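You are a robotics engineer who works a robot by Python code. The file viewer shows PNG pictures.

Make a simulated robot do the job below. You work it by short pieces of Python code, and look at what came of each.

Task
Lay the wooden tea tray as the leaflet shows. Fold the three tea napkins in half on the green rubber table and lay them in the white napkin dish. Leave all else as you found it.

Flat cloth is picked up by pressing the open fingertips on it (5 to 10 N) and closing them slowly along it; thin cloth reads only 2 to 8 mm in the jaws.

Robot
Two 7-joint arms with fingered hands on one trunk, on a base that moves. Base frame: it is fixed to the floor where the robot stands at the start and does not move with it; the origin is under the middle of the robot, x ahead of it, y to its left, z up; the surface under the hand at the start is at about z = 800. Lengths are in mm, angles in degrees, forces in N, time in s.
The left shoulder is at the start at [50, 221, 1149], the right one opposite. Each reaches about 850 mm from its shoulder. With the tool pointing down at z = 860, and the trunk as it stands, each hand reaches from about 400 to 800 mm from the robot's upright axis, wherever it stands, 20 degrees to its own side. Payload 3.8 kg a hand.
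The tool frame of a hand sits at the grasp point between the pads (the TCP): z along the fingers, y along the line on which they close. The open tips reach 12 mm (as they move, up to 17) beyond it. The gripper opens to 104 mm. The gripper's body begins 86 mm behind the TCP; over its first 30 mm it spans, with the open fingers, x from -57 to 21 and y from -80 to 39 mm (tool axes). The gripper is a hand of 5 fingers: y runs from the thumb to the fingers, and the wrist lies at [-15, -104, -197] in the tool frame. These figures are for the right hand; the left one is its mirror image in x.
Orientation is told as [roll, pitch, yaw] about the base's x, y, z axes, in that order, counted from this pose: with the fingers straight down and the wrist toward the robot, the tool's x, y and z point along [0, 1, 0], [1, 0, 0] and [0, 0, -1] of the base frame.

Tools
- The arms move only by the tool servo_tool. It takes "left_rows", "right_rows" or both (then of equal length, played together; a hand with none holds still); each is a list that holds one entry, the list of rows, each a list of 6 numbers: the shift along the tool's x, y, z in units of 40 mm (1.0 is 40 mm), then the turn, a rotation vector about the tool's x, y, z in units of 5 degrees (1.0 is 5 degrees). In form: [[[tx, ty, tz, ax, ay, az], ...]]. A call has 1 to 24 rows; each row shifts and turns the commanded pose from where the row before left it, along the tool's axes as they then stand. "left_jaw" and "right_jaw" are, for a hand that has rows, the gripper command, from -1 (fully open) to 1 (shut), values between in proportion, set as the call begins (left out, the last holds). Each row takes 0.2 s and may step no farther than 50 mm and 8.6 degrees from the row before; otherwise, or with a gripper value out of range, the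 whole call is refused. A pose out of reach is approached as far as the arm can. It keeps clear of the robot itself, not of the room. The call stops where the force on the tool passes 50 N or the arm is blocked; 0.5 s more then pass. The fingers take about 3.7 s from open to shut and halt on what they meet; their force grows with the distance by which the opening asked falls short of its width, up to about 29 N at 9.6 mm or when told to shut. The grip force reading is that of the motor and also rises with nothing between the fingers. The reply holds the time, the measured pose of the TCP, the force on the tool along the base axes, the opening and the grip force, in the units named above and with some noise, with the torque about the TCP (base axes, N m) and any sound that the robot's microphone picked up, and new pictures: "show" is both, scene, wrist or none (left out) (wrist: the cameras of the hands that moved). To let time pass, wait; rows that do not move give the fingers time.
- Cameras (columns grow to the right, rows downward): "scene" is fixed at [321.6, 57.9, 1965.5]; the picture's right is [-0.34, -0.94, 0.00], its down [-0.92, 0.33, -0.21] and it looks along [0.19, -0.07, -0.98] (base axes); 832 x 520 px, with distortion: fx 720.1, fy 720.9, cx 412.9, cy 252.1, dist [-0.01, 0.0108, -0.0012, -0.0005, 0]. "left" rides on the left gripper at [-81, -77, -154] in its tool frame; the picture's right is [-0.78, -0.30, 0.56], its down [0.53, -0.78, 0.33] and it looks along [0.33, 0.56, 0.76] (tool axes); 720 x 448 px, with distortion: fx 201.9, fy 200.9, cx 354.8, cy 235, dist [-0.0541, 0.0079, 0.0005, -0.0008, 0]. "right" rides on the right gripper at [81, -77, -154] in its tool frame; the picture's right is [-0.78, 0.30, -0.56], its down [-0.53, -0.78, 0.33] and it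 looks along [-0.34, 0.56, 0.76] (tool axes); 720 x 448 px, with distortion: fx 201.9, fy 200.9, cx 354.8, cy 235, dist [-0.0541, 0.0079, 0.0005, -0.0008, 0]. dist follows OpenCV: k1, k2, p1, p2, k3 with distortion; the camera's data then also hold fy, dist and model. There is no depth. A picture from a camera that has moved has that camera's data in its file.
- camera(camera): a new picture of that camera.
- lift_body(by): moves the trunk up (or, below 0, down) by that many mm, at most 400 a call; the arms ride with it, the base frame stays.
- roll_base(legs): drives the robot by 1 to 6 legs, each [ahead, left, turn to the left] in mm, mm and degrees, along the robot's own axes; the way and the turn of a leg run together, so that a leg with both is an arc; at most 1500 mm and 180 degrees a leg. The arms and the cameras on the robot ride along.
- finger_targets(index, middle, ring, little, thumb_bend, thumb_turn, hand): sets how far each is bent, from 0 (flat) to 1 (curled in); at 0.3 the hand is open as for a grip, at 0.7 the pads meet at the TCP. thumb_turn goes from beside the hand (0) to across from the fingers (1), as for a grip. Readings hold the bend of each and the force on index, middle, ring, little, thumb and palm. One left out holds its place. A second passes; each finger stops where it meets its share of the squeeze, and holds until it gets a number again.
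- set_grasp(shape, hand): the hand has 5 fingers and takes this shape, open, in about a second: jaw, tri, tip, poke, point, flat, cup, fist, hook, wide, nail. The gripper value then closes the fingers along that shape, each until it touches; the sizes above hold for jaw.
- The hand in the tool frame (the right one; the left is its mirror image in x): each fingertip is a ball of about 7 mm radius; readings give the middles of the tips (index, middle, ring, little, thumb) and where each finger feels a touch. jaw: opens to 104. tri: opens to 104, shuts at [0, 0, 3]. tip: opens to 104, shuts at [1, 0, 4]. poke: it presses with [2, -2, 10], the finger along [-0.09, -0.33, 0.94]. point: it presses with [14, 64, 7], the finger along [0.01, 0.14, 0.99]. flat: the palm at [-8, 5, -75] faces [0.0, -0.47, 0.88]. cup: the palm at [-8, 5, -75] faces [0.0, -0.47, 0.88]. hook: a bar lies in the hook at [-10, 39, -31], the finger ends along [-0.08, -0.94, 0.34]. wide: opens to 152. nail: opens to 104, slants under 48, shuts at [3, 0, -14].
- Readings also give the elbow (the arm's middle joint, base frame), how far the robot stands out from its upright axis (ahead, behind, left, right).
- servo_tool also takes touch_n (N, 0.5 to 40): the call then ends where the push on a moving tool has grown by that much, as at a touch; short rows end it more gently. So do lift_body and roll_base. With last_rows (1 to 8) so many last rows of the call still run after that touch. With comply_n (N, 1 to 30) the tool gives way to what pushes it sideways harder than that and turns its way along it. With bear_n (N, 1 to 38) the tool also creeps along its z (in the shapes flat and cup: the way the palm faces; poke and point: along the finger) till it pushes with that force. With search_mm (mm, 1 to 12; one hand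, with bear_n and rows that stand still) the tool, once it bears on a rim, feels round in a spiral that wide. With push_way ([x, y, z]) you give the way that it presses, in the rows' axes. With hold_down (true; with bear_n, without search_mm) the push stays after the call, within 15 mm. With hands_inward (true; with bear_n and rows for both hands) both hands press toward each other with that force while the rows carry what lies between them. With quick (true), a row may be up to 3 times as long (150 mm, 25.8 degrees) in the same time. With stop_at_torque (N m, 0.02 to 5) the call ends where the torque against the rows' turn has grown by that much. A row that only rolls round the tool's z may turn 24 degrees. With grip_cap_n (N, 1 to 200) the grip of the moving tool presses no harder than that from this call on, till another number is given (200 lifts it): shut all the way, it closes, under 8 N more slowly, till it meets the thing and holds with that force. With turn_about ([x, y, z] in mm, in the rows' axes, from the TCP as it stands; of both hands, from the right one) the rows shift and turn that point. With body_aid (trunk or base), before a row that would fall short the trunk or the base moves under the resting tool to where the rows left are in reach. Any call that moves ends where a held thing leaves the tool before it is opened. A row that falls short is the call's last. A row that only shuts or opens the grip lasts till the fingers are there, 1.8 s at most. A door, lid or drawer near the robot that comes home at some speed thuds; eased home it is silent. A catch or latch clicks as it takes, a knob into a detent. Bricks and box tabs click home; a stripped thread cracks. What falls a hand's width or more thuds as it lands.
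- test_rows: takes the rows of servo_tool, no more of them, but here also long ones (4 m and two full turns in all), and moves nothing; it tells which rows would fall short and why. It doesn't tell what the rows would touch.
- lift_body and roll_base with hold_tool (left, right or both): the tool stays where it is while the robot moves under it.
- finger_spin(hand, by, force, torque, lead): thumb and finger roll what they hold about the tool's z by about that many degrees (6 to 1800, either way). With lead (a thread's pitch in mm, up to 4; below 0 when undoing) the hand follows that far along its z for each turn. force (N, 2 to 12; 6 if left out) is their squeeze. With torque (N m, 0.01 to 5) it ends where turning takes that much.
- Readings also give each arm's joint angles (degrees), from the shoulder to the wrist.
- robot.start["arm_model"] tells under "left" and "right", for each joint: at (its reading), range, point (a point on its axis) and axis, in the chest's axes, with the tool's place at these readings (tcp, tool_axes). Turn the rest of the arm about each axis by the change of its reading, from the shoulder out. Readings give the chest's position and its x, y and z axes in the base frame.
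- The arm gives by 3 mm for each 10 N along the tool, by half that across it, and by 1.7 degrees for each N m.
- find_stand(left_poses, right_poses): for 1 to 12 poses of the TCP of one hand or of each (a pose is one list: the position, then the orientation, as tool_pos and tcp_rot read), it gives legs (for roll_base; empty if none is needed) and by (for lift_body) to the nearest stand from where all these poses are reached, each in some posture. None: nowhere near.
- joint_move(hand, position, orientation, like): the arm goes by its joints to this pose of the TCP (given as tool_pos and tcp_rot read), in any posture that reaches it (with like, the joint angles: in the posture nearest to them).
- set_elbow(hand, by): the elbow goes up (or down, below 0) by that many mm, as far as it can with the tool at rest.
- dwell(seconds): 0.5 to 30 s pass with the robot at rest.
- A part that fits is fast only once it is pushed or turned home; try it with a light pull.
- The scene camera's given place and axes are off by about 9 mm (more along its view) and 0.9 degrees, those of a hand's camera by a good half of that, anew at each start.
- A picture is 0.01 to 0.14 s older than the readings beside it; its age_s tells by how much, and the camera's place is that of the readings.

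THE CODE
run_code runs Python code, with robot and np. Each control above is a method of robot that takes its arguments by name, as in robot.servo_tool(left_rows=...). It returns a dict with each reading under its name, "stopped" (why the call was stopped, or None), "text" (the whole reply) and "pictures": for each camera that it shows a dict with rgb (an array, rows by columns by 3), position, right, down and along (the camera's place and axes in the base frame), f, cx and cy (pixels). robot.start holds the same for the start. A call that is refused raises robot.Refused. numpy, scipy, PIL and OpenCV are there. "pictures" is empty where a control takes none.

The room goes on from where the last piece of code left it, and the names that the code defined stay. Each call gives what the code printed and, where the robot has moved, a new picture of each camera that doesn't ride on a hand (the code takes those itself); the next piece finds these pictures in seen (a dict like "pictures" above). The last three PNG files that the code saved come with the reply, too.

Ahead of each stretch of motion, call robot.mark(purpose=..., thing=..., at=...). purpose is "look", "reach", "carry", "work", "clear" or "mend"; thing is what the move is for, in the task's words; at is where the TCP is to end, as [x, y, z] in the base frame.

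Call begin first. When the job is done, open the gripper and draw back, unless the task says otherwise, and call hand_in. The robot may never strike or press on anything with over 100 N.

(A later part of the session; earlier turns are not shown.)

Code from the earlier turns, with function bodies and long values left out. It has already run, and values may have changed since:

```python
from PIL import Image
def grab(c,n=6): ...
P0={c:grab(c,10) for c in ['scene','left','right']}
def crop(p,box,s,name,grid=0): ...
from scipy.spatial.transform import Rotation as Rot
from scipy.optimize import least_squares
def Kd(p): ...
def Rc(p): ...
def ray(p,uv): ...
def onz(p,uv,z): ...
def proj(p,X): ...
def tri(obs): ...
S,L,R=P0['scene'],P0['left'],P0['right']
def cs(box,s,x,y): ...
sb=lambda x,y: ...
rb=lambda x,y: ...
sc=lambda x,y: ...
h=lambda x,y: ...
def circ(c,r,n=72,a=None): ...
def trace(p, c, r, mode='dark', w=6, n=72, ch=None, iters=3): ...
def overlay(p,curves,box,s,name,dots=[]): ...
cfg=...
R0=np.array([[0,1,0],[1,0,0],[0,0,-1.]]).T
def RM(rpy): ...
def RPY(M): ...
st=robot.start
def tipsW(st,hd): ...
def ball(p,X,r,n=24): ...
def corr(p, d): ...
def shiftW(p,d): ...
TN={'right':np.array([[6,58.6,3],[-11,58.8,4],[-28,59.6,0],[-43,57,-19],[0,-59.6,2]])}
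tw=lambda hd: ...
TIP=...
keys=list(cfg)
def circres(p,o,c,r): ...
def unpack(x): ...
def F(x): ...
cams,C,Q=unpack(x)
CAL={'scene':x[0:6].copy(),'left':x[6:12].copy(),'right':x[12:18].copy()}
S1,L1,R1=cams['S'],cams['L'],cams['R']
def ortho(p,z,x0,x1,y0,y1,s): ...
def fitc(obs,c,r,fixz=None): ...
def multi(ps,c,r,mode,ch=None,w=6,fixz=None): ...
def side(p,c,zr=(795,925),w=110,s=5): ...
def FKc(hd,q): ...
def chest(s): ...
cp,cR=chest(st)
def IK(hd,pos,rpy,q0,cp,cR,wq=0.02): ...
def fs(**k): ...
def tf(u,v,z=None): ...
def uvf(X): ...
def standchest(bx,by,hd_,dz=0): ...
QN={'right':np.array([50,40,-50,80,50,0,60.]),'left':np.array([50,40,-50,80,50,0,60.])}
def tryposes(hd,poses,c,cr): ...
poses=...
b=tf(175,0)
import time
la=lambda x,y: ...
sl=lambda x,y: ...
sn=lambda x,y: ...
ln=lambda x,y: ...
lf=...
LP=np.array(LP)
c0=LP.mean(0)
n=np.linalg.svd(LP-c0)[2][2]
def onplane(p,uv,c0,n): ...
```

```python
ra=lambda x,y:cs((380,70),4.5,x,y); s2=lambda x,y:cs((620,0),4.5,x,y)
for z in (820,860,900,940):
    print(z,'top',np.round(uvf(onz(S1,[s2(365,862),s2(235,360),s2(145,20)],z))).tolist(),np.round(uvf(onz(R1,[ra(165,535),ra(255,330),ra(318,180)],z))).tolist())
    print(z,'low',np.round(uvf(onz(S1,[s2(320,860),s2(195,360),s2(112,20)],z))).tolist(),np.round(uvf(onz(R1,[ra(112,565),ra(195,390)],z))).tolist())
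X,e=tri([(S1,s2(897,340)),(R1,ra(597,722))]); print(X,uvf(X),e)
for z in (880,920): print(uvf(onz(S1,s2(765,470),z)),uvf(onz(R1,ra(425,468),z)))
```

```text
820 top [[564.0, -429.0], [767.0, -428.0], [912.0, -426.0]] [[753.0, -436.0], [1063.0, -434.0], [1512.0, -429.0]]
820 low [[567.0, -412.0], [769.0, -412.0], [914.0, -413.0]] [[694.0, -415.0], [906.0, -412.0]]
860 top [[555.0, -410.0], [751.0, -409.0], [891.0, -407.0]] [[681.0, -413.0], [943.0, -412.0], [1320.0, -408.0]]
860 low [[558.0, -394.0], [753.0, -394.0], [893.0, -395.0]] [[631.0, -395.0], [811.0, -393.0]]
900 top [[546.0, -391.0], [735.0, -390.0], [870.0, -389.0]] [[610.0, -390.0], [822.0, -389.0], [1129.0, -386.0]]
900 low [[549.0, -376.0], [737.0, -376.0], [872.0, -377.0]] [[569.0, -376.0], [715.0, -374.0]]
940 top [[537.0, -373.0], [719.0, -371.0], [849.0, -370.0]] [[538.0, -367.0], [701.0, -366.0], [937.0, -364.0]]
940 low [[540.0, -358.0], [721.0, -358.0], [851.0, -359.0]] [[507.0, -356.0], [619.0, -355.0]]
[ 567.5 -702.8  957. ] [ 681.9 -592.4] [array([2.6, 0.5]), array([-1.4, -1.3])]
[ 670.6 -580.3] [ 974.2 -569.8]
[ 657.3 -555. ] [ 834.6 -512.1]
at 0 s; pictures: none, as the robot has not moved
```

```python
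from scipy.spatial.transform import Slerp
TH=-10.1
RT=Rot.from_euler('z',TH,degrees=True).as_matrix()
def TP(u,v,z,yaw=0,tilt=0,roll=0):
    # table-frame pose; tilt>0: fingers point forward (along tool y); returns (pos,M) in base frame
    M=RT@Rot.from_euler('z',yaw,degrees=True).as_matrix()@Rot.from_euler('y',-tilt,degrees=True).as_matrix()@Rot.from_euler('x',roll,degrees=True).as_matrix()@R0
    return (RT@np.array([u,v,z],float),M)
def off(P,d): return (P[0]+P[1]@np.array(d,float),P[1])
def up(P,dz): return (P[0]+[0,0,dz],P[1])
def toT(P):
    a=Rot.from_matrix(RT.T@P[1]@R0.T).as_euler('xyz',degrees=True); return np.r_[RT.T@P[0],a[2],-a[1],a[0]]
ST=dict(robot.start)
def cur(hd): return (np.array(ST[hd+'_tool_pos'],float),RM(ST[hd+'_tcp_rot']))
def rows_of(P0_,Ps):
    rows=[];A=P0_
    for B in Ps:
        rows.append(np.r_[A[1].T@(B[0]-A[0])/40,np.degrees(Rot.from_matrix(A[1].T@B[1]).as_rotvec())/5].tolist()); A=B
    return rows
def basepose(s=None):
    s=s or ST; x_,y_,h_=s['robot x, y, heading']; return np.array([x_,y_,0.]),Rot.from_euler('z',h_,degrees=True).as_matrix()
def asnow(P,stand):  # pose at a future stand (u,v,heading_t) -> equivalent pose for the present stand
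    b,Rb=basepose(); b2=RT@np.array([stand[0],stand[1],0.]); R2=RT@Rot.from_euler('z',stand[2],degrees=True).as_matrix()
    return (b+Rb@R2.T@(P[0]-b2),Rb@R2.T@P[1])
def test(hd,Ps,stand=None):
    if stand is not None: Ps=[asnow(P,stand) for P in Ps]
    r=robot.test_rows(**{hd+'_rows':[rows_of(cur(hd),Ps)]}); return r['text']
T={k:np.r_[uvf(C[k][:3]),C[k][2]] for k in C}
T['pot']=np.r_[uvf([827,-444,0]),890]; T['ylid']=np.r_[uvf([622.7,-304.2,0]),836]; T['glid']=np.r_[uvf([891,-200.4,0]),835.5]
for k in T: print(k,T[k])
def seq1(py=-10):
    return [TP(850,-290,960,py),TP(892,-287,840,py),TP(892,-287,930,py),TP(600,-120,930,py),TP(518,-75,870,py),TP(518,-75,845,py),TP(518,-75,925,py),
     TP(759,-315,900,35),TP(759,-315,835,35),TP(759,-315,915,35),TP(523,-229,880,45),TP(523,-229,840,45),TP(523,-229,910,45),
     TP(755,-161,900,85),TP(755,-161,850,85),TP(755,-161,930,85),TP(523,-318,900,-5),TP(523,-318,855,-5),TP(523,-318,930,-5)]
def seq2(tl=12):
    return [TP(867,-145,900,15),TP(867,-145,850,15),TP(867,-145,960,15),TP(518,-80,960,65),TP(518,-80,895,65),TP(518,-80,930,65),TP(666,-190,830,40),TP(523,-229,880,50),TP(912,-41,900,15,tl),TP(912,-41,828,15,tl),TP(912,-41,930,15,tl),TP(518,-80,935,70,tl),TP(518,-80,912,70,tl)]
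for stand in [(150,20,0),(150,-20,0)]:
    print(stand); print(test('right',seq1(),stand)); print(test('right',seq2(),stand))
```

```text
TEA [518.2 -80.  810.2]
SUGAR [ 523.4 -228.6  810.2]
MILK [ 523.1 -317.8  810.2]
CUP1 [393.3 -48.1 810.2]
CUP2 [ 393.2 -174.1  810.2]
CUP3 [ 393.3 -300.3  810.2]
cupA [649.7 -50.4 857.5]
cupB [ 662.6 -303.8  857.6]
cupC [863.1  86.2 857.5]
sugar [ 758.7 -315.2  852.4]
milk [ 755.2 -160.3  869.9]
strainer [ 867.6 -144.3  851.2]
saucer [751.3 -36.2 832.4]
pot [ 892.  -292.1  890. ]
ylid [ 666.4 -190.3  836. ]
glid [912.3 -41.  835.5]
(150, 20, 0)
right hand would fall short: row 2, 3, 14, 15, 16, 17, 18, 19 (row 2: joint 1, 2 at its end (1 is at the shoulder); short by 71.0 mm and 0.0 degrees; another posture of the arm reaches the last pose; with body_aid the robot looks for a place from which the rows are in reach)
right fingertips at the last pose, as now bent (base frame): [[431.0, -337.0, 927.0], [431.0, -355.0, 926.0], [429.0, -371.0, 930.0], [426.0, -386.0, 949.0], [314.0, -333.0, 928.0]]
right hand would fall short: row 1, 2, 3, 9, 10, 11, 12 (row 1: joint 1, 2 at its end (1 is at the shoulder); short by 40.0 mm and 1.0 degrees; another posture of the arm reaches the last pose; with body_aid the robot looks for a place from which the rows are in reach)
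right fingertips at the last pose, as now bent (base frame): [[383.0, -44.0, 921.0], [399.0, -49.0, 921.0], [415.0, -56.0, 924.0], [427.0, -66.0, 943.0], [349.0, -154.0, 898.0]]
(150, -20, 0)
right hand would fall short: row 2, 3, 5, 6, 7, 14, 15, 16, 17, 19 (row 2: joint 1, 2 at its end (1 is at the shoulder); short by 86.0 mm and 0.0 degrees; the last pose is in reach with the trunk moved by 50.0 mm; with body_aid the robot looks for a place from which the rows are in reach)
right fingertips at the last pose, as now bent (base frame): [[431.0, -297.0, 927.0], [431.0, -315.0, 926.0], [429.0, -331.0, 930.0], [426.0, -346.0, 949.0], [314.0, -293.0, 928.0]]
right hand would fall short: row 1, 2, 3, 4, 9, 10, 11, 12 (row 1: joint 1, 2 at its end (1 is at the shoulder); short by 60.0 mm and 1.0 degrees; another posture of the arm reaches the last pose; with body_aid the robot looks for a place from which the rows are in reach)
right fingertips at the last pose, as now bent (base frame): [[383.0, -4.0, 921.0], [399.0, -9.0, 920.0], [415.0, -16.0, 924.0], [427.0, -26.0, 943.0], [349.0, -114.0, 898.0]]
at 0 s; pictures: scene
```

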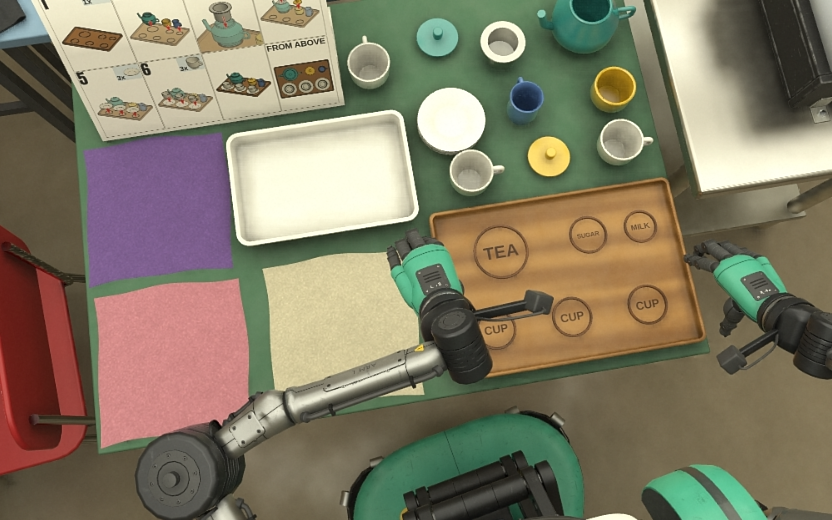

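```python
def IKP(hd,P,q0,s=None,wq=.02):
    c,cr=chest(s or ST); return IK(hd,P[0],RPY(P[1]),np.array(q0,float),c,cr,wq)
def FKW(hd,q,s=None):
    c,cr=chest(s or ST); p,M,pp,_=FKc(hd,q); return (c+cr@p,cr@M),c+pp@cr.T
stand=(150,20,0)
Ph=TP(835,-280,975,-10)
Pn=asnow(Ph,stand); print(Pn[0],RPY(Pn[1]))
for like in ([90,37,-75,58,57,-60,19],[100,37,-90,58,57,-60,19]):
    q1,e=IKP('right',Pn,like); print(q1,e)
    q0=np.array(ST['right_joint angles'])
    for t in np.linspace(0,1,11):
        P,pp=FKW('right',q0+(q1-q0)*t); tips=P[0]+TN['right']@P[1].T
        print(round(t,1),toT(P),'low',tips[:,2].min().round(),'elb',np.r_[uvf(pp[3]),pp[3][2]])
```

```text
[ 685.2 -301.   975. ] [  0.    0.  -10.1]
[ 89.4  45.4 -72.2  72.3  58.8 -69.1  37.7] 0.006923303587091763
0.0 [ 389.1 -355.2  926.3   10.4    0.3   -0.4] low 923.0 elb [  77.1 -394.6 1376. ]
0.1 [ 433.8 -382.4  928.3    5.9    5.5   -0.8] low 921.0 elb [  70.5 -434.5 1336. ]
0.2 [ 474.8 -403.1  925.2    1.4    9.    -0.1] low 914.0 elb [  73.9 -465.5 1290.9]
0.3 [ 514.  -414.   918.    -2.6   10.9    1.2] low 905.0 elb [  87.9 -486.5 1244.4]
0.4 [ 552.7 -413.   909.    -5.7   11.3    2.8] low 895.0 elb [ 112.  -497.  1200.2]
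0.5 [ 591.3 -398.9  901.4   -7.7   10.5    4.1] low 889.0 elb [ 144.9 -496.6 1161.6]
0.6 [ 628.8 -372.   898.5   -8.4    8.9    5. ] low 887.0 elb [ 184.1 -485.7 1131.6]
0.7 [ 663.5 -333.6  903.1   -7.7    6.7    5.1] low 894.0 elb [ 226.8 -464.9 1112.3]
0.8 [ 693.  -286.1  917.2   -5.8    4.4    4.4] low 911.0 elb [ 269.5 -435.3 1104.8]
0.9 [ 715.  -232.6  941.4   -3.1    2.1    2.7] low 937.0 elb [ 308.7 -398.1 1109.2]
1.0 [ 727.3 -176.2  975.     0.    -0.    -0. ] low 971.0 elb [ 341.3 -354.9 1124.4]
[ 97.3  46.5 -85.   72.3  65.3 -64.7  40.2] 0.007005709134811294
0.0 [ 389.1 -355.2  926.3   10.4    0.3   -0.4] low 923.0 elb [  77.1 -394.6 1376. ]
0.1 [ 430.9 -384.8  927.4    4.5    5.5    0.4] low 920.0 elb [  67.4 -434.9 1335.2]
0.2 [ 468.4 -406.3  921.    -1.     8.7    2.3] low 910.0 elb [  68.9 -466.2 1289.1]
0.3 [ 504.7 -416.2  909.1   -5.5    9.9    4.6] low 897.0 elb [  82.2 -487.3 1241.9]
0.4 [ 541.6 -412.4  895.3   -8.6    9.5    6.8] low 883.0 elb [ 106.8 -497.8 1197.8]
0.5 [ 579.7 -394.6  884.1  -10.     8.     8.4] low 874.0 elb [ 141.  -497.4 1160.5]
0.6 [ 617.8 -364.   879.9   -9.8    6.1    9.1] low 872.0 elb [ 181.9 -486.6 1133.3]
0.7 [ 653.9 -323.6  885.7   -8.3    4.     8.7] low 880.0 elb [ 226.2 -466.  1118.2]
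0.8 [ 685.6 -276.5  903.4   -5.8    2.3    7. ] low 899.0 elb [ 269.9 -436.8 1116.2]
0.9 [ 710.8 -226.4  933.4   -2.9    0.9    4.1] low 929.0 elb [ 309.1 -400.5 1127. ]
1.0 [ 727.3 -176.2  975.     0.    -0.    -0. ] low 971.0 elb [ 340.3 -358.5 1149. ]
at 0 s; pictures: none, as the robot has not moved
```

```python
def simj(hd,P,like,show=True):
    q1,e=IKP(hd,P,like); q0=np.array(ST[hd+'_joint angles']); print('q',q1,round(e,1))
    for t in np.linspace(0,1,11):
        P_,pp=FKW(hd,q0+(q1-q0)*t); tips=P_[0]+TN[hd]@P_[1].T; tt=np.c_[uvf(tips),tips[:,2]]
        if show: print(round(t,1),toT(P_),'low',tips[:,2].min().round(),'maxu',tt[:,0].max().round(),'minv',tt[:,1].min().round(),'elb',np.r_[uvf(pp[3]),pp[3][2]])
    return q1
for Ph,like in ((TP(800,-260,1030,-10),[85,37,-62,78,57,-80,19]),(TP(800,-260,1060,-10),[90,37,-62,78,57,-80,19])):
    simj('right',asnow(Ph,stand),like)
```

```text
q [ 84.6  46.1 -57.1  82.9  53.3 -82.8  38.7] 0.0
0.0 [ 389.1 -355.2  926.3   10.4    0.3   -0.4] low 923.0 maxu 453.0 minv -387.0 elb [  77.1 -394.6 1376. ]
0.1 [ 433.3 -374.5  928.8    7.2    5.    -1.8] low 922.0 maxu 496.0 minv -410.0 elb [  72.3 -433.6 1337.3]
0.2 [ 475.3 -387.9  930.2    3.7    8.6   -2.2] low 919.0 maxu 536.0 minv -427.0 elb [  76.7 -464.1 1293.7]
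0.3 [ 515.5 -393.5  931.     0.3   11.    -1.9] low 918.0 maxu 574.0 minv -436.0 elb [  90.6 -485.1 1248.6]
0.4 [ 553.9 -389.7  932.1   -2.7   12.1   -0.9] low 918.0 maxu 612.0 minv -435.0 elb [ 113.7 -495.9 1205.1]
0.5 [ 590.3 -375.4  935.    -5.1   12.     0.2] low 921.0 maxu 649.0 minv -423.0 elb [ 144.9 -496.4 1166.5]
0.6 [ 623.6 -350.1  941.6   -6.4   10.8    1.3] low 928.0 maxu 682.0 minv -399.0 elb [ 182.2 -486.6 1135.3]
0.7 [ 652.3 -314.4  953.6   -6.5    8.7    2. ] low 943.0 maxu 711.0 minv -364.0 elb [ 223.  -467.1 1113.7]
0.8 [ 674.2 -269.7  972.2   -5.4    6.1    2.1] low 964.0 maxu 733.0 minv -318.0 elb [ 264.4 -438.8 1102.8]
0.9 [ 687.3 -218.2  997.8   -3.2    3.2    1.5] low 993.0 maxu 746.0 minv -265.0 elb [ 303.1 -403.  1102.9]
1.0 [ 689.4 -162.6 1030.     0.    -0.    -0. ] low 1026.0 maxu 749.0 minv -206.0 elb [ 336.3 -361.  1113.6]
q [ 89.   45.4 -58.2  81.2  55.3 -85.   37.7] 0.0
0.0 [ 389.1 -355.2  926.3   10.4    0.3   -0.4] low 923.0 maxu 453.0 minv -387.0 elb [  77.1 -394.6 1376. ]
0.1 [ 435.  -376.3  930.6    6.8    5.3   -1.9] low 923.0 maxu 497.0 minv -412.0 elb [  71.  -434.1 1336.5]
0.2 [ 478.2 -391.2  933.9    3.     9.1   -2.2] low 922.0 maxu 538.0 minv -431.0 elb [  74.8 -464.8 1292.2]
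0.3 [ 519.2 -397.8  936.5   -0.7   11.6   -1.7] low 923.0 maxu 577.0 minv -441.0 elb [  88.9 -485.8 1246.5]
0.4 [ 558.3 -394.4  939.5   -3.9   12.6   -0.6] low 924.0 maxu 616.0 minv -441.0 elb [ 113.  -496.4 1203. ]
0.5 [ 595.3 -379.7  944.7   -6.3   12.4    0.7] low 930.0 maxu 653.0 minv -428.0 elb [ 145.6 -496.3 1165.2]
0.6 [ 628.9 -353.6  954.2   -7.6   11.     1.9] low 941.0 maxu 687.0 minv -404.0 elb [ 184.5 -485.8 1135.8]
0.7 [ 657.5 -316.8  969.8   -7.5    8.9    2.6] low 959.0 maxu 716.0 minv -367.0 elb [ 226.8 -465.5 1116.9]
0.8 [ 678.6 -270.9  992.6   -6.     6.2    2.6] low 984.0 maxu 737.0 minv -320.0 elb [ 269.1 -436.4 1109.7]
0.9 [ 690.  -218.5 1023.    -3.5    3.2    1.8] low 1018.0 maxu 749.0 minv -265.0 elb [ 308.  -399.8 1114.3]
1.0 [ 689.4 -162.6 1060.     0.    -0.    -0. ] low 1056.0 maxu 749.0 minv -206.0 elb [ 340.3 -357.3 1129.6]
at 0 s; pictures: none, as the robot has not moved
```

```python
def lerpP(A,B,t):
    return (A[0]+(B[0]-A[0])*t, A[1]@Rot.from_rotvec(Rot.from_matrix(A[1].T@B[1]).as_rotvec()*t).as_matrix())
def angP(A,B): return np.degrees(Rot.from_matrix(A[1].T@B[1]).magnitude())
def dense(W,rad=40):
    out=[W[0]]; prev=W[0]
    for i in range(1,len(W)):
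        if i<len(W)-1:
            r=rad[i-1] if np.ndim(rad) else rad
            la_=max(np.linalg.norm(W[i][0]-W[i-1][0]),1e-6); lb_=max(np.linalg.norm(W[i+1][0]-W[i][0]),1e-6)
            a=lerpP(W[i],W[i-1],min(r/la_,.5)); b=lerpP(W[i],W[i+1],min(r/lb_,.5))
            out+=[lerpP(prev,a,t) for t in np.linspace(0,1,21)[1:]]
            out+=[lerpP(lerpP(a,W[i],t),lerpP(W[i],b,t),t) for t in np.linspace(0,1,21)[1:]]; prev=b
        else: out+=[lerpP(prev,W[i],t) for t in np.linspace(0,1,21)[1:]]
    return out
def plen(D,step,rstep): return np.r_[0,np.cumsum([max(np.linalg.norm(b[0]-a[0])/step,angP(a,b)/rstep)+1e-9 for a,b in zip(D,D[1:])])]
def prof(n,ease=(1,1)):
    w=np.ones(n)
    for i,f in enumerate((.35,.7)):
        if i<n:
            if ease[0]: w[i]=min(w[i],f)
            if ease[1]: w[n-1-i]=min(w[n-1-i],f)
    return w
def nrows(Ltot,ease):
    n=1
    while prof(n,ease).sum()<Ltot: n+=1
    return n
def sample(D,s,n,ease):
    w=prof(n,ease); out=[]
    for t in np.cumsum(w)/w.sum()*s[-1]:
        i=min(max(np.searchsorted(s,t),1),len(s)-1); out.append(lerpP(D[i-1],D[i],min((t-s[i-1])/(s[i]-s[i-1]),1)))
    return out
def upd(r):
    for k,v in r.items():
        if k not in('pictures','text'): ST[k]=v
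    return r
def plan(paths,step=42,rstep=7.8,rad=40,ease=(1,1),nmin=1,start=None):
    start=start or {}
    Ds={hd:dense([start.get(hd) or cur(hd)]+list(W),rad) for hd,W in paths.items()}; ss={hd:plen(D,step,rstep) for hd,D in Ds.items()}
    n=max([nrows(s[-1],ease) for s in ss.values()]+[nmin])
    return {hd:sample(Ds[hd],ss[hd],n,ease) for hd in Ds}
def rep(hds=('right',),r=None):
    for hd in hds:
        print(hd,'T',toT(cur(hd)),'F',np.array(ST[hd+'_wrist_force']),'w',ST[hd+'_width'],'gf',ST[hd+'_grasp_force'],'ff',ST[hd+'_finger forces'],'q',np.round(ST[hd+'_joint angles']).astype(int).tolist())
    if r is not None:
        print('t',r.get('t'),'stopped:',r['stopped'],{k:v for k,v in r.items() if k not in robot.start})
def runrows(seq,start=None,hold=0,**kw):
    start=start or {}
    rows={hd:rows_of(start.get(hd) or cur(hd),Ps)+[[0]*6]*hold for hd,Ps in seq.items()}; n=len(next(iter(rows.values())))
    for i in range(0,n,24):
        r=upd(robot.servo_tool(**{hd+'_rows':[R_[i:i+24]] for hd,R_ in rows.items()},**kw))
        if r['stopped']: break
    rep(list(seq),r); return r
def chk(seq):
    n=len(next(iter(seq.values()))); k=max(1,int(np.ceil(n/24)))
    idx=sorted(set(list(range(n-1,-1,-k))))
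    t=robot.test_rows(**{hd+'_rows':[rows_of(cur(hd),[Ps[i] for i in idx])] for hd,Ps in seq.items()})['text']
    return '\n'.join(l for l in t.split('\n') if 'fingertips at' not in l)
def go(paths,step=42,rstep=7.8,rad=40,ease=(1,1),nmin=1,check=True,start=None,**kw):
    seq=plan(paths,step,rstep,rad,ease,nmin,start)
    if check:
        t=chk(seq)
        if 'short' in t and 'would fall short' in t: print('NOT MOVED:',t); raise RuntimeError('short')
    return runrows(seq,start,**kw)
def mark(p,thing,P): robot.mark(purpose=p,thing=thing,at=[round(float(a),1) for a in (P[0] if isinstance(P,tuple) else P)])
PR=TP(450,-270,1020,5); PL=asnow(TP(560,290,1010,-20),stand)
seq=plan({'right':[PR],'left':[PL]}); print(len(seq['right']),chk(seq))
mark('reach','teapot',PR)
r=go({'right':[PR],'left':[PL]})
print(r['text'])
simj('right',asnow(TP(815,-270,990,-10),stand),[85,37,-62,78,57,-80,19])
```

```text
10 every row is in reach
right T [ 450.3 -270.  1020.2    4.9    0.    -0.1] F [-0.1  0.1  0.1] w 103.7 gf 0.1 ff [0.1, 0.0, 0.0, 0.0, 0.0, 0.1] q [36, 128, -26, 138, 91, -42, 46]
left T [ 357.4  337.6 1009.9   -9.9    0.2   -0.1] F [0.1 0.  0.1] w 103.7 gf 0.1 ff [0.0, 0.0, 0.1, 0.0, 0.0, 0.1] q [89, 94, -70, 136, 84, -63, 24]
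t 3.1 stopped: None {"left joints allow a turn about the tool's z of": [200.0, -150.0], "right joints allow a turn about the tool's z of": [140.0, -130.0]}
t: 3.1
left_tool_pos: [411.1, 269.7, 1009.9]
left_tcp_rot: [-0.1, -0.2, -20.0]
left_wrist_force: [0.1, 0.0, 0.1]
left_torque: [0.0, 0.01, 0.0]
left_width: 103.7
left_grasp_force: 0.1
left_shape: jaw
left_bend: [0.3, 0.3, 0.3, 0.3, 0.3, 0.97]
left_finger forces: [0.0, 0.0, 0.1, 0.0, 0.0, 0.1]
left_fingertips: [[-5.7, 57.8, 3.5], [10.6, 59.2, 3.8], [28.2, 60.0, 0.4], [43.4, 57.4, -19.5], [0.1, -59.3, 2.6]]
left_joint angles: [89.4, 94.5, -69.8, 135.5, 84.5, -63.2, 24.3]
left_elbow: [56.1, 514.0, 1159.0]
right_tool_pos: [396.0, -344.8, 1020.2]
right_tcp_rot: [-0.1, 0.0, -5.2]
right_wrist_force: [-0.1, 0.1, 0.1]
right_torque: [-0.02, -0.02, -0.01]
right_width: 103.7
right_grasp_force: 0.1
right_shape: jaw
right_bend: [0.3, 0.3, 0.3, 0.3, 0.3, 0.97]
right_finger forces: [0.1, 0.0, 0.0, 0.0, 0.0, 0.1]
right_fingertips: [[6.0, 58.1, 3.0], [-10.9, 58.5, 4.6], [-28.1, 58.7, -0.1], [-42.4, 57.1, -18.2], [0.5, -59.5, 1.6]]
right_joint angles: [36.0, 127.8, -26.2, 137.6, 90.8, -41.5, 46.2]
right_elbow: [-6.1, -460.0, 1310.1]
left joints allow a turn about the tool's z of: [200.0, -150.0]
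right joints allow a turn about the tool's z of: [140.0, -130.0]
trunk travel left (down, up): [-227.0, 229.0]
robot x, y, heading: [0.7, 0.2, -0.1]
stands out: [490.0, 320.0, 580.0, 540.0]
chest position: [10.4, -0.2, 1154.3]
chest axes: [[0.9903, 0.0001, -0.1386], [-0.0001, 1.0, 0.0001], [0.1386, -0.0001, 0.9903]]
q [ 81.4  45.5 -58.3  79.2  51.9 -77.1  37.5] 0.0
0.0 [ 450.2 -270.5 1020.7    4.9    0.1   -0.2] low 1017.0 maxu 512.0 minv -308.0 elb [  74.7 -453.9 1310.3]
0.1 [ 483.4 -287.7 1030.9    2.5    3.3    2.4] low 1025.0 maxu 544.0 minv -329.0 elb [  85.3 -474.7 1273.6]
0.2 [ 514.1 -302.4 1034.     0.1    5.4    4.8] low 1026.0 maxu 574.0 minv -347.0 elb [ 101.8 -488.7 1236.9]
0.3 [ 543.4 -311.9 1030.8   -1.9    6.3    6.9] low 1022.0 maxu 602.0 minv -359.0 elb [ 123.7 -495.5 1201.8]
0.4 [ 571.9 -314.2 1022.8   -3.4    6.4    8.4] low 1014.0 maxu 631.0 minv -363.0 elb [ 150.3 -495.  1170. ]
0.5 [ 599.6 -308.2 1012.2   -4.2    5.7    9.3] low 1004.0 maxu 658.0 minv -358.0 elb [ 180.5 -487.4 1142.6]
0.6 [ 626.1 -293.6 1001.1   -4.3    4.6    9.4] low 994.0 maxu 685.0 minv -343.0 elb [ 213. -473. 1121.]
0.7 [ 650.8 -271.   991.7   -3.8    3.3    8.5] low 986.0 maxu 710.0 minv -320.0 elb [ 246.3 -452.2 1105.7]
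0.8 [ 672.8 -241.6  985.9   -2.8    1.9    6.7] low 982.0 maxu 732.0 minv -289.0 elb [ 278.8 -425.6 1097.3]
0.9 [ 691.4 -207.3  985.    -1.4    0.8    3.8] low 981.0 maxu 750.0 minv -253.0 elb [ 309.1 -394.1 1095.7]
1.0 [ 705.9 -169.8  990.     0.    -0.    -0. ] low 986.0 maxu 766.0 minv -213.0 elb [ 335.5 -358.5 1100.5]
at 3 s; pictures: scene
```

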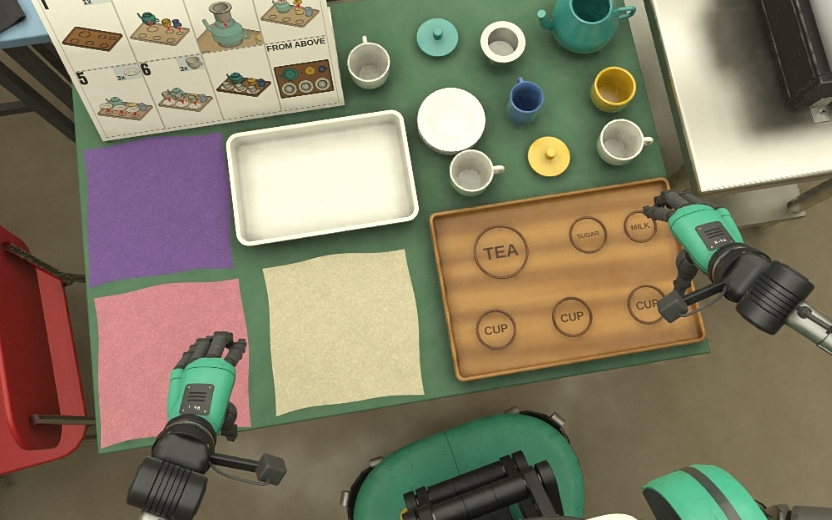

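```python
VIEWS=[]
def snap(c,n=5,tag=''):
    p=grab(c,n); p['cam']=c; p['st']=dict(ST); p['tag']=tag; VIEWS.append(p); return corr(p,CAL[c])
for c in P0: P0[c].update(cam=c,st=dict(robot.start),tag='start'); VIEWS.append(P0[c])
S2=snap('scene',8,'lift'); R2=snap('right',6,'lift'); L2=snap('left',6,'lift')
Ph=asnow(TP(815,-270,990,-10),stand)
q1,e=IKP('right',Ph,[85,37,-62,78,57,-80,19])
mark('reach','teapot',Ph)
r=upd(robot.joint_move(hand='right',position=Ph[0].tolist(),orientation=RPY(Ph[1]).tolist(),like=q1.tolist())); rep(['right'],r)
R3=snap('right',6,'pre'); S3=snap('scene',4,'pre')
for stand_ in [(150,20,0),(150,-10,0),(135,20,0)]:
    print(stand_)
    for sq in (seq1(),seq2()): print(test('right',sq,stand_).split('\n')[0])
Image.fromarray(L2['rgb']).resize((1440,896),Image.BICUBIC).save('a.png');Image.fromarray(R3['rgb']).resize((1440,896),Image.BICUBIC).save('b.png')
```

```text
right T [ 706.  -169.1  989.8    0.2   -0.2    0. ] F [ 0.1 -0.2 -0.1] w 103.7 gf 0.0 ff [0.1, 0.0, 0.1, 0.0, 0.0, 0.1] q [80, 45, -55, 79, 50, -78, 36]
t 6.0 stopped: None {}
(150, 20, 0)
every row is in reach
every row is in reach
(150, -10, 0)
right hand would fall short: row 17, 19 (row 17: joint 4 at its end (1 is at the shoulder); short by 10.0 mm and 3.0 degrees; the last pose is in reach with the trunk moved by 50.0 mm; with body_aid the robot looks for a place from which the rows are in reach)
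every row is in reach
(135, 20, 0)
every row is in reach
every row is in reach
at 6 s; pictures: scene, a.png, b.png
```

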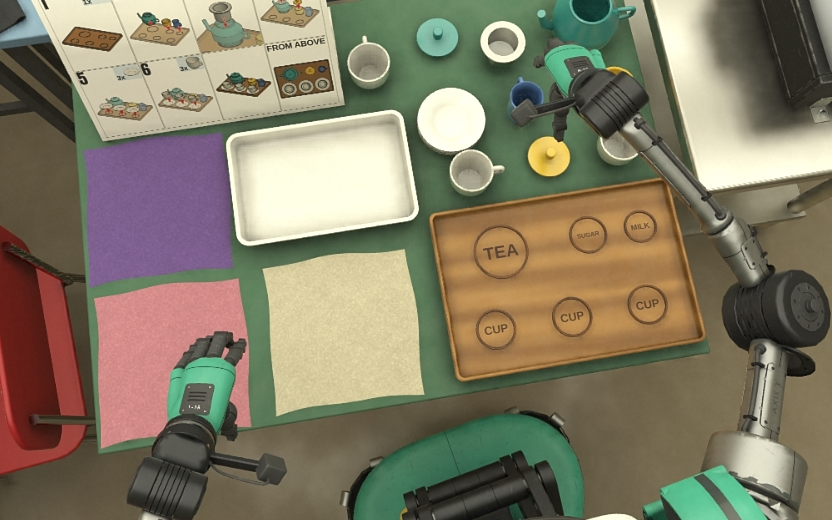

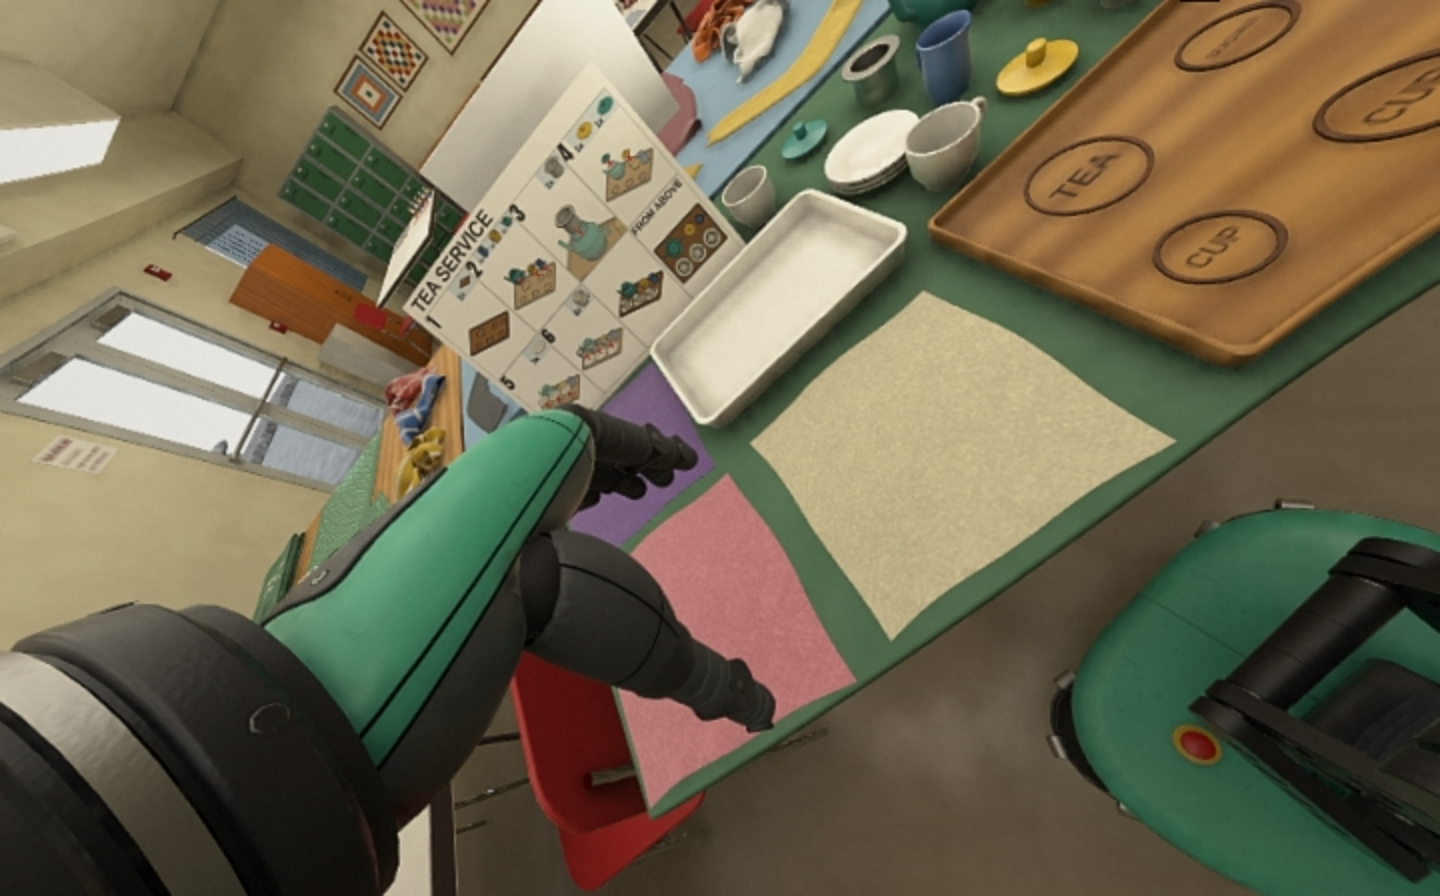

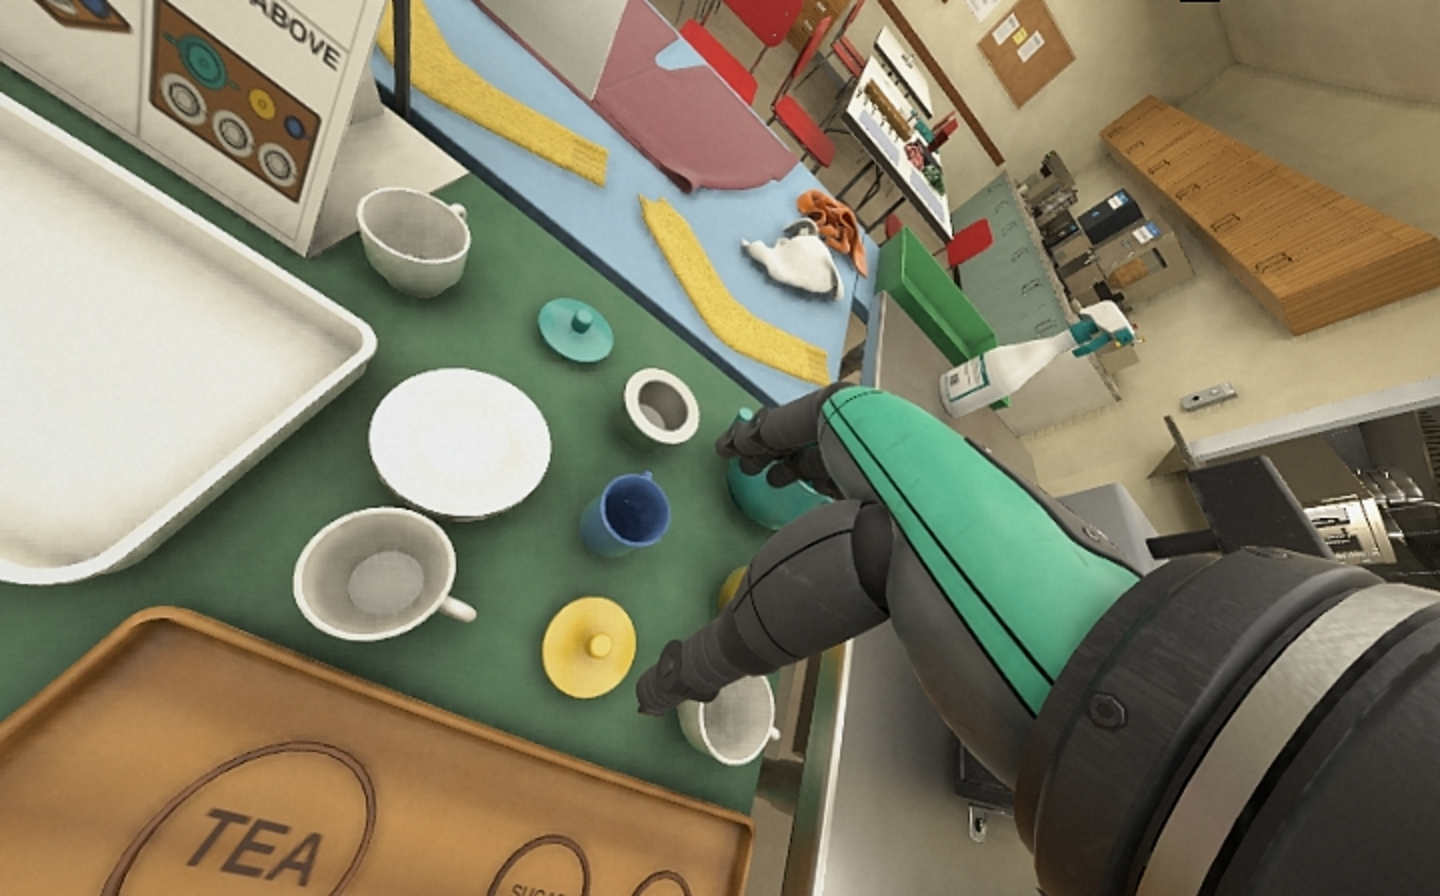

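```python
def leg_to(stand):
    b,Rb=basepose(); tgt=RT@np.array([stand[0],stand[1],0.]); dth=(stand[2]+TH)-ST['robot x, y, heading'][2]
    d=Rb.T@(tgt-b); a=np.radians(dth)
    k=np.sinc(a/2/np.pi); d=Rot.from_euler('z',-a/2).as_matrix()@d/k
    return [float(d[0]),float(d[1]),float(dth)]
stand=(140,20,0); lg=leg_to(stand); print(lg)
mark('reach','teapot',TP(805,-270,990))
r=upd(robot.roll_base(legs=[lg])); rep(['right','left'],r); print(ST['robot x, y, heading'],uvf(ST['robot x, y, heading']))
r=upd(robot.set_grasp(shape='wide',hand='right')); rep(['right'],r); print(ST['right_fingertips'])
R4=snap('right',6,'abovepot'); S4=snap('scene',4,'abovepot'); L4=snap('left',4,'stand1')
Image.fromarray(R4['rgb']).resize((1440,896),Image.BICUBIC).save('b.png')
Image.fromarray(L4['rgb']).resize((1440,896),Image.BICUBIC).save('a.png')
```

```text
[140.70944866514182, 7.470133533360856, -10.0]
right T [ 809.4 -268.5  989.    -9.7   -0.2    0.1] F [ 0.  -0.1  0.1] w 103.7 gf 0.3 ff [0.0, 0.1, 0.1, 0.0, 0.0, 0.0] q [80, 45, -55, 79, 50, -78, 36]
left T [ 553.4  290.7 1009.4  -19.8    0.2   -0.1] F [0.2 0.1 0.3] w 103.7 gf 0.1 ff [0.0, 0.1, 0.0, 0.0, 0.0, 0.0] q [89, 94, -70, 136, 84, -63, 24]
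t 8.3 stopped: None {}
[144.1, -6.2, -9.9] [143.   19.2]
right T [ 808.8 -268.5  989.8   -9.7   -0.1    0.1] F [-0.1  0.   0.1] w 148.2 gf 0.0 ff [0.0, 0.1, 0.0, 0.1, 0.0, 0.0] q [80, 45, -55, 79, 50, -78, 36]
t 9.2 stopped: None {}
[[6.8, 82.6, -13.1], [-12.0, 79.8, -10.8], [-28.1, 79.2, -13.1], [-44.8, 75.5, -34.3], [-1.1, -82.9, -13.4]]
at 9 s; pictures: scene, b.png, a.png
```

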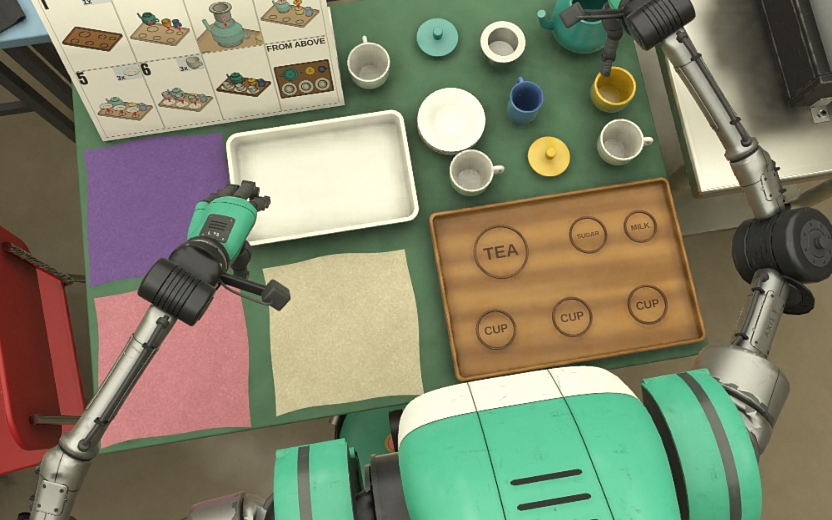

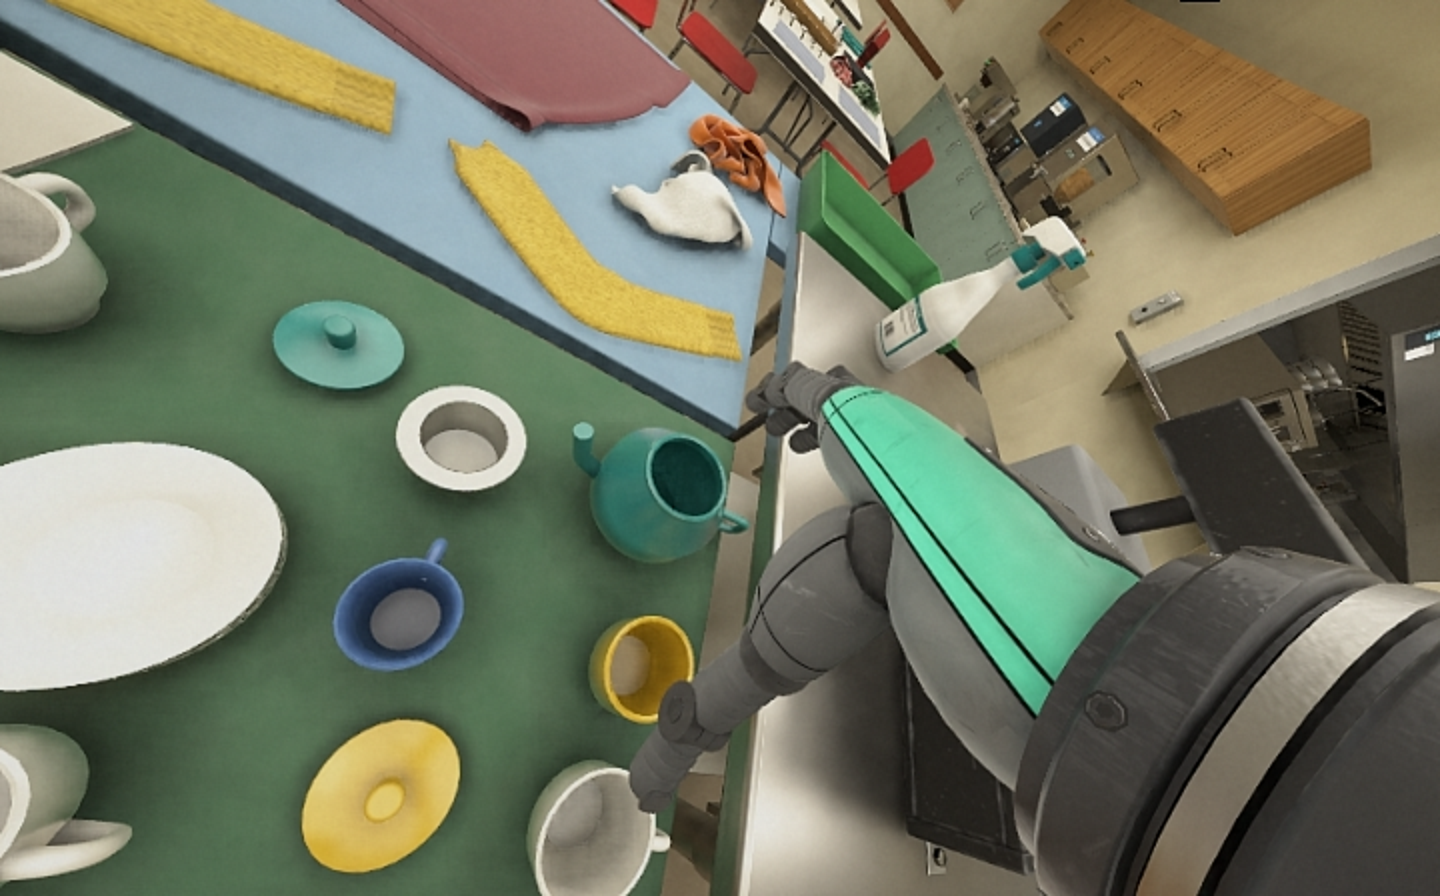

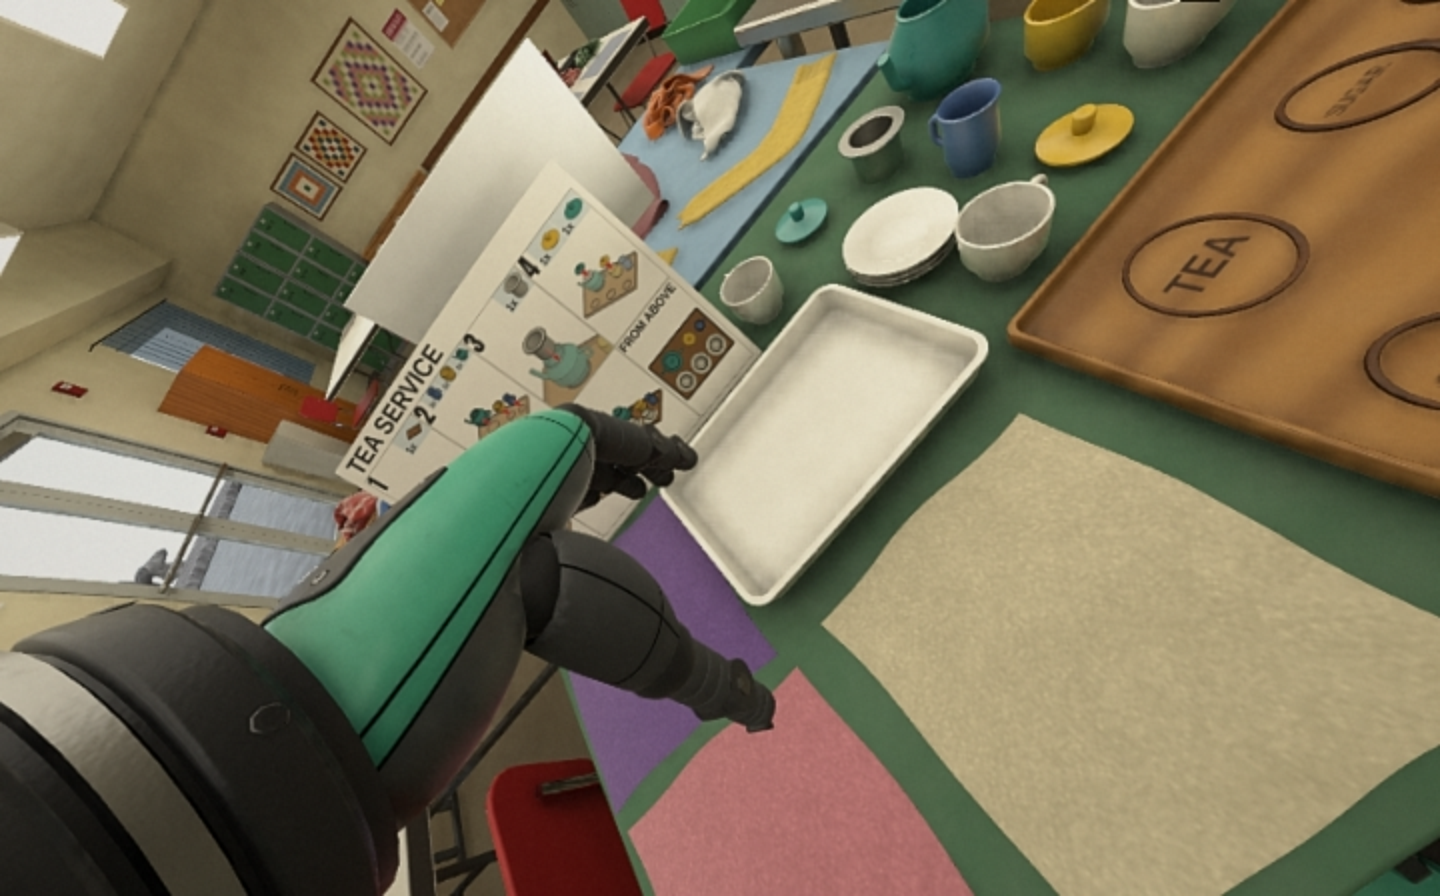

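```python
CIR={k:np.array(C[k]) for k in C}
CIR['pot']=np.array([827,-444,890,33.5]); CIR['ylid']=np.array([623.1,-304.4,813.9,35.6]); CIR['glid']=np.array([891.9,-200.4,812.9,36.3])
MODE={k:(cfg[k][1],None) for k in cfg}; MODE['pot']=('bright',None); MODE['ylid']=('fall',[1,0,0]); MODE['glid']=('fall',[0,1,1])
def vcam(p,cal=None,e=None):
    q=corr(p,(cal or CAL)[p['cam']]); e=p.get('err') if e is None else e
    if p['cam']!='scene' and e is not None:
        t=np.array(p['st'][p['cam']+'_tool_pos']); Re=Rot.from_rotvec(np.radians(e[3:6])).as_matrix()
        q['position']=t+Re@(q['position']-t)+e[:3]
        for k in('right','down','along'): q[k]=Re@q[k]
    return q
def trace_view(p,names,w=6,minn=36,verbose=False):
    q=vcam(p); ob={}
    for k in names:
        c=CIR[k]; d=(c[:3]-q['position']); 
        if d@q['along']<0.3*np.linalg.norm(d): continue
        uv=proj(q,c[:3]); H,W_=p['rgb'].shape[:2]
        if not(0<uv[0]<W_ and 0<uv[1]<H): continue
        try: o,c1,r1=trace(q,c[:3],c[3],MODE[k][0],w=w,ch=MODE[k][1])
        except Exception as e: continue
        ok=len(o)>=minn and abs(r1-c[3])<1.5 and np.linalg.norm(c1[:2]-c[:2])<8
        if verbose: print(' ',k,len(o),c1[:2]-c[:2],round(r1-c[3],1),ok)
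        if ok: ob[k]=o
    p['ob']=ob; return ob
for p in VIEWS:
    if p['cam']=='scene' and p['tag'] not in('lift',): p['ob']={}; continue
    ob=trace_view(p,list(CIR)); print(p['cam'],p['tag'],{k:len(o) for k,o in ob.items()})
TIPT=[(('left' if nm=='L' else 'right'),i,uv,s_) for nm,hd,i,uv,s_ in TIP if nm!='S']
def bundle(views,names):
    hv=[p for p in views if p['cam']!='scene' and p.get('ob')]; sv=[p for p in views if p['cam']=='scene' and p.get('ob')]
    n0=18; n1=n0+6*len(hv)
    def F(x):
        cal={'scene':x[:6],'left':x[6:12],'right':x[12:18]}; r=[x[0:3]/[5,5,8],x[3:6]/.6,x[6:9]/3.5,x[9:12]/.35,x[12:15]/3.5,x[15:18]/.35]
        Cc={k:x[n1+4*i:n1+4*i+4] for i,k in enumerate(names)}
        for i,p in enumerate(hv+sv):
            e=x[n0+6*i:n0+6*i+6] if i<len(hv) else None; q=vcam(p,cal,e)
            if e is not None: r+=[e[:3]/2.2,e[3:]/.25]
            for k,o in p['ob'].items():
                if k in Cc: r.append(circres(q,o[::3],Cc[k][:3],Cc[k][3])/1.2)
        for hd,i,uv,s_ in TIPT: r.append((proj(corr(P0[hd],cal[hd]),tw(hd)[i])-uv)/s_)
        for grp in (keys[:6],keys[6:9]):
            z=np.array([Cc[k][2] for k in grp]); r.append((z-z.mean())/.2)
        return np.concatenate(r)
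    x=np.r_[CAL['scene'],CAL['left'],CAL['right'],np.concatenate([p.get('err',np.zeros(6)) for p in hv]),np.concatenate([CIR[k] for k in names])]
    s=least_squares(F,x,loss='soft_l1',max_nfev=15); x=s.x
    CAL.update(scene=x[:6],left=x[6:12],right=x[12:18])
    for i,p in enumerate(hv): p['err']=x[n0+6*i:n0+6*i+6]; print(p['cam'],p['tag'],np.round(p['err'],2).tolist())
    for i,k in enumerate(names): CIR[k]=x[n1+4*i:n1+4*i+4]; print(k,CIR[k],uvf(CIR[k][:3]))
    print(s.cost,{k:np.round(v,2).tolist() for k,v in CAL.items()})
t0=time.time(); bundle(VIEWS,list(CIR)); print(time.time()-t0)
p=[v for v in VIEWS if v['tag']=='abovepot' and v['cam']=='right'][0]
overlay(vcam(p),[circ(c[:3],c[3]) for c in CIR.values()],(100,130,400,448),4,'a.png')
```

```text
left start {'TEA': 72, 'SUGAR': 72, 'MILK': 43, 'CUP1': 72, 'CUP2': 71, 'cupA': 57, 'cupB': 72, 'cupC': 59, 'sugar': 72, 'milk': 72, 'strainer': 72, 'saucer': 64, 'ylid': 72, 'glid': 66}
right start {'TEA': 72, 'SUGAR': 72, 'MILK': 72, 'CUP1': 72, 'CUP2': 71, 'CUP3': 72, 'cupA': 48, 'cupB': 72, 'sugar': 72, 'milk': 45, 'strainer': 48, 'saucer': 55, 'ylid': 67, 'glid': 58}
scene lift {'TEA': 72, 'SUGAR': 72, 'MILK': 65, 'CUP1': 72, 'CUP2': 72, 'CUP3': 60, 'cupA': 71, 'cupB': 72, 'cupC': 71, 'sugar': 72, 'milk': 70, 'strainer': 72, 'saucer': 72, 'pot': 39, 'ylid': 72, 'glid': 72}
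right lift {'TEA': 72, 'SUGAR': 72, 'MILK': 72, 'CUP1': 72, 'CUP2': 72, 'CUP3': 72, 'cupA': 55, 'cupB': 50, 'sugar': 67, 'milk': 70, 'saucer': 64, 'ylid': 72}
left lift {'TEA': 72, 'SUGAR': 63, 'CUP1': 72, 'CUP2': 42, 'cupA': 53, 'strainer': 52, 'saucer': 65, 'ylid': 65}
right pre {'TEA': 42, 'cupA': 72, 'cupB': 45, 'ylid': 72}
right abovepot {'cupB': 40, 'sugar': 60, 'milk': 71, 'ylid': 72}
left stand1 {'TEA': 72, 'SUGAR': 55, 'cupA': 65, 'cupC': 71, 'milk': 61, 'strainer': 64, 'saucer': 70, 'ylid': 65, 'glid': 65}
left start [0.45, -0.65, 2.21, -0.21, 0.11, 0.02]
right start [-1.15, -0.09, -1.08, 0.09, -0.18, -0.17]
right lift [-0.86, 0.27, -1.56, -0.03, -0.0, 0.03]
left lift [1.78, -1.39, 1.17, -0.04, -0.15, -0.03]
right pre [-1.48, 2.48, -1.87, 0.12, 0.12, 0.28]
right abovepot [-1.03, 3.07, -3.33, 0.01, -0.01, 0.15]
left stand1 [1.51, -1.78, 1.1, -0.05, -0.15, 0.01]
TEA [ 496.4 -169.7  810.3   43.8] [518.5 -80. ]
SUGAR [ 475.5 -318.   810.4   29.8] [ 523.9 -229.6]
MILK [ 459.7 -406.5  810.3   25.9] [ 523.9 -319.5]
CUP1 [ 378.  -116.5  810.3   30.7] [392.6 -48.4]
CUP2 [ 356.  -241.3  810.3   30.9] [ 392.8 -175.1]
CUP3 [ 334.  -366.4  810.3   30.8] [ 393.1 -302.1]
cupA [ 631.8 -163.1  858.2   34. ] [650.6 -49.7]
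cupB [ 600.2 -417.   858.3   33.9] [ 664.1 -305.2]
cupC [867.2 -65.1 858.2  33.6] [865.2  88. ]
sugar [ 693.5 -444.9  853.3   32.6] [ 760.8 -316.4]
milk [ 717.8 -290.9  870.2   26.5] [ 757.7 -160.6]
strainer [ 831.3 -294.4  852.3   38.4] [ 870.  -144.1]
saucer [ 734.9 -166.9  833.2   57.6] [752.8 -35.5]
pot [ 828.6 -445.4  891.4   34.3] [ 893.9 -293.2]
ylid [ 624.2 -305.2  814.5   35.8] [ 668.1 -191. ]
glid [ 894.8 -200.   813.6   36.5] [916. -40.]
49.716244942776015 {'scene': [-0.37, -0.18, -15.87, -0.26, 0.44, -0.7], 'left': [1.84, -3.89, 2.65, 0.66, 0.27, -0.31], 'right': [3.22, 2.0, 5.29, 0.49, -0.23, 0.03]}
15.620607852935791
at 9 s; pictures: a.png
```

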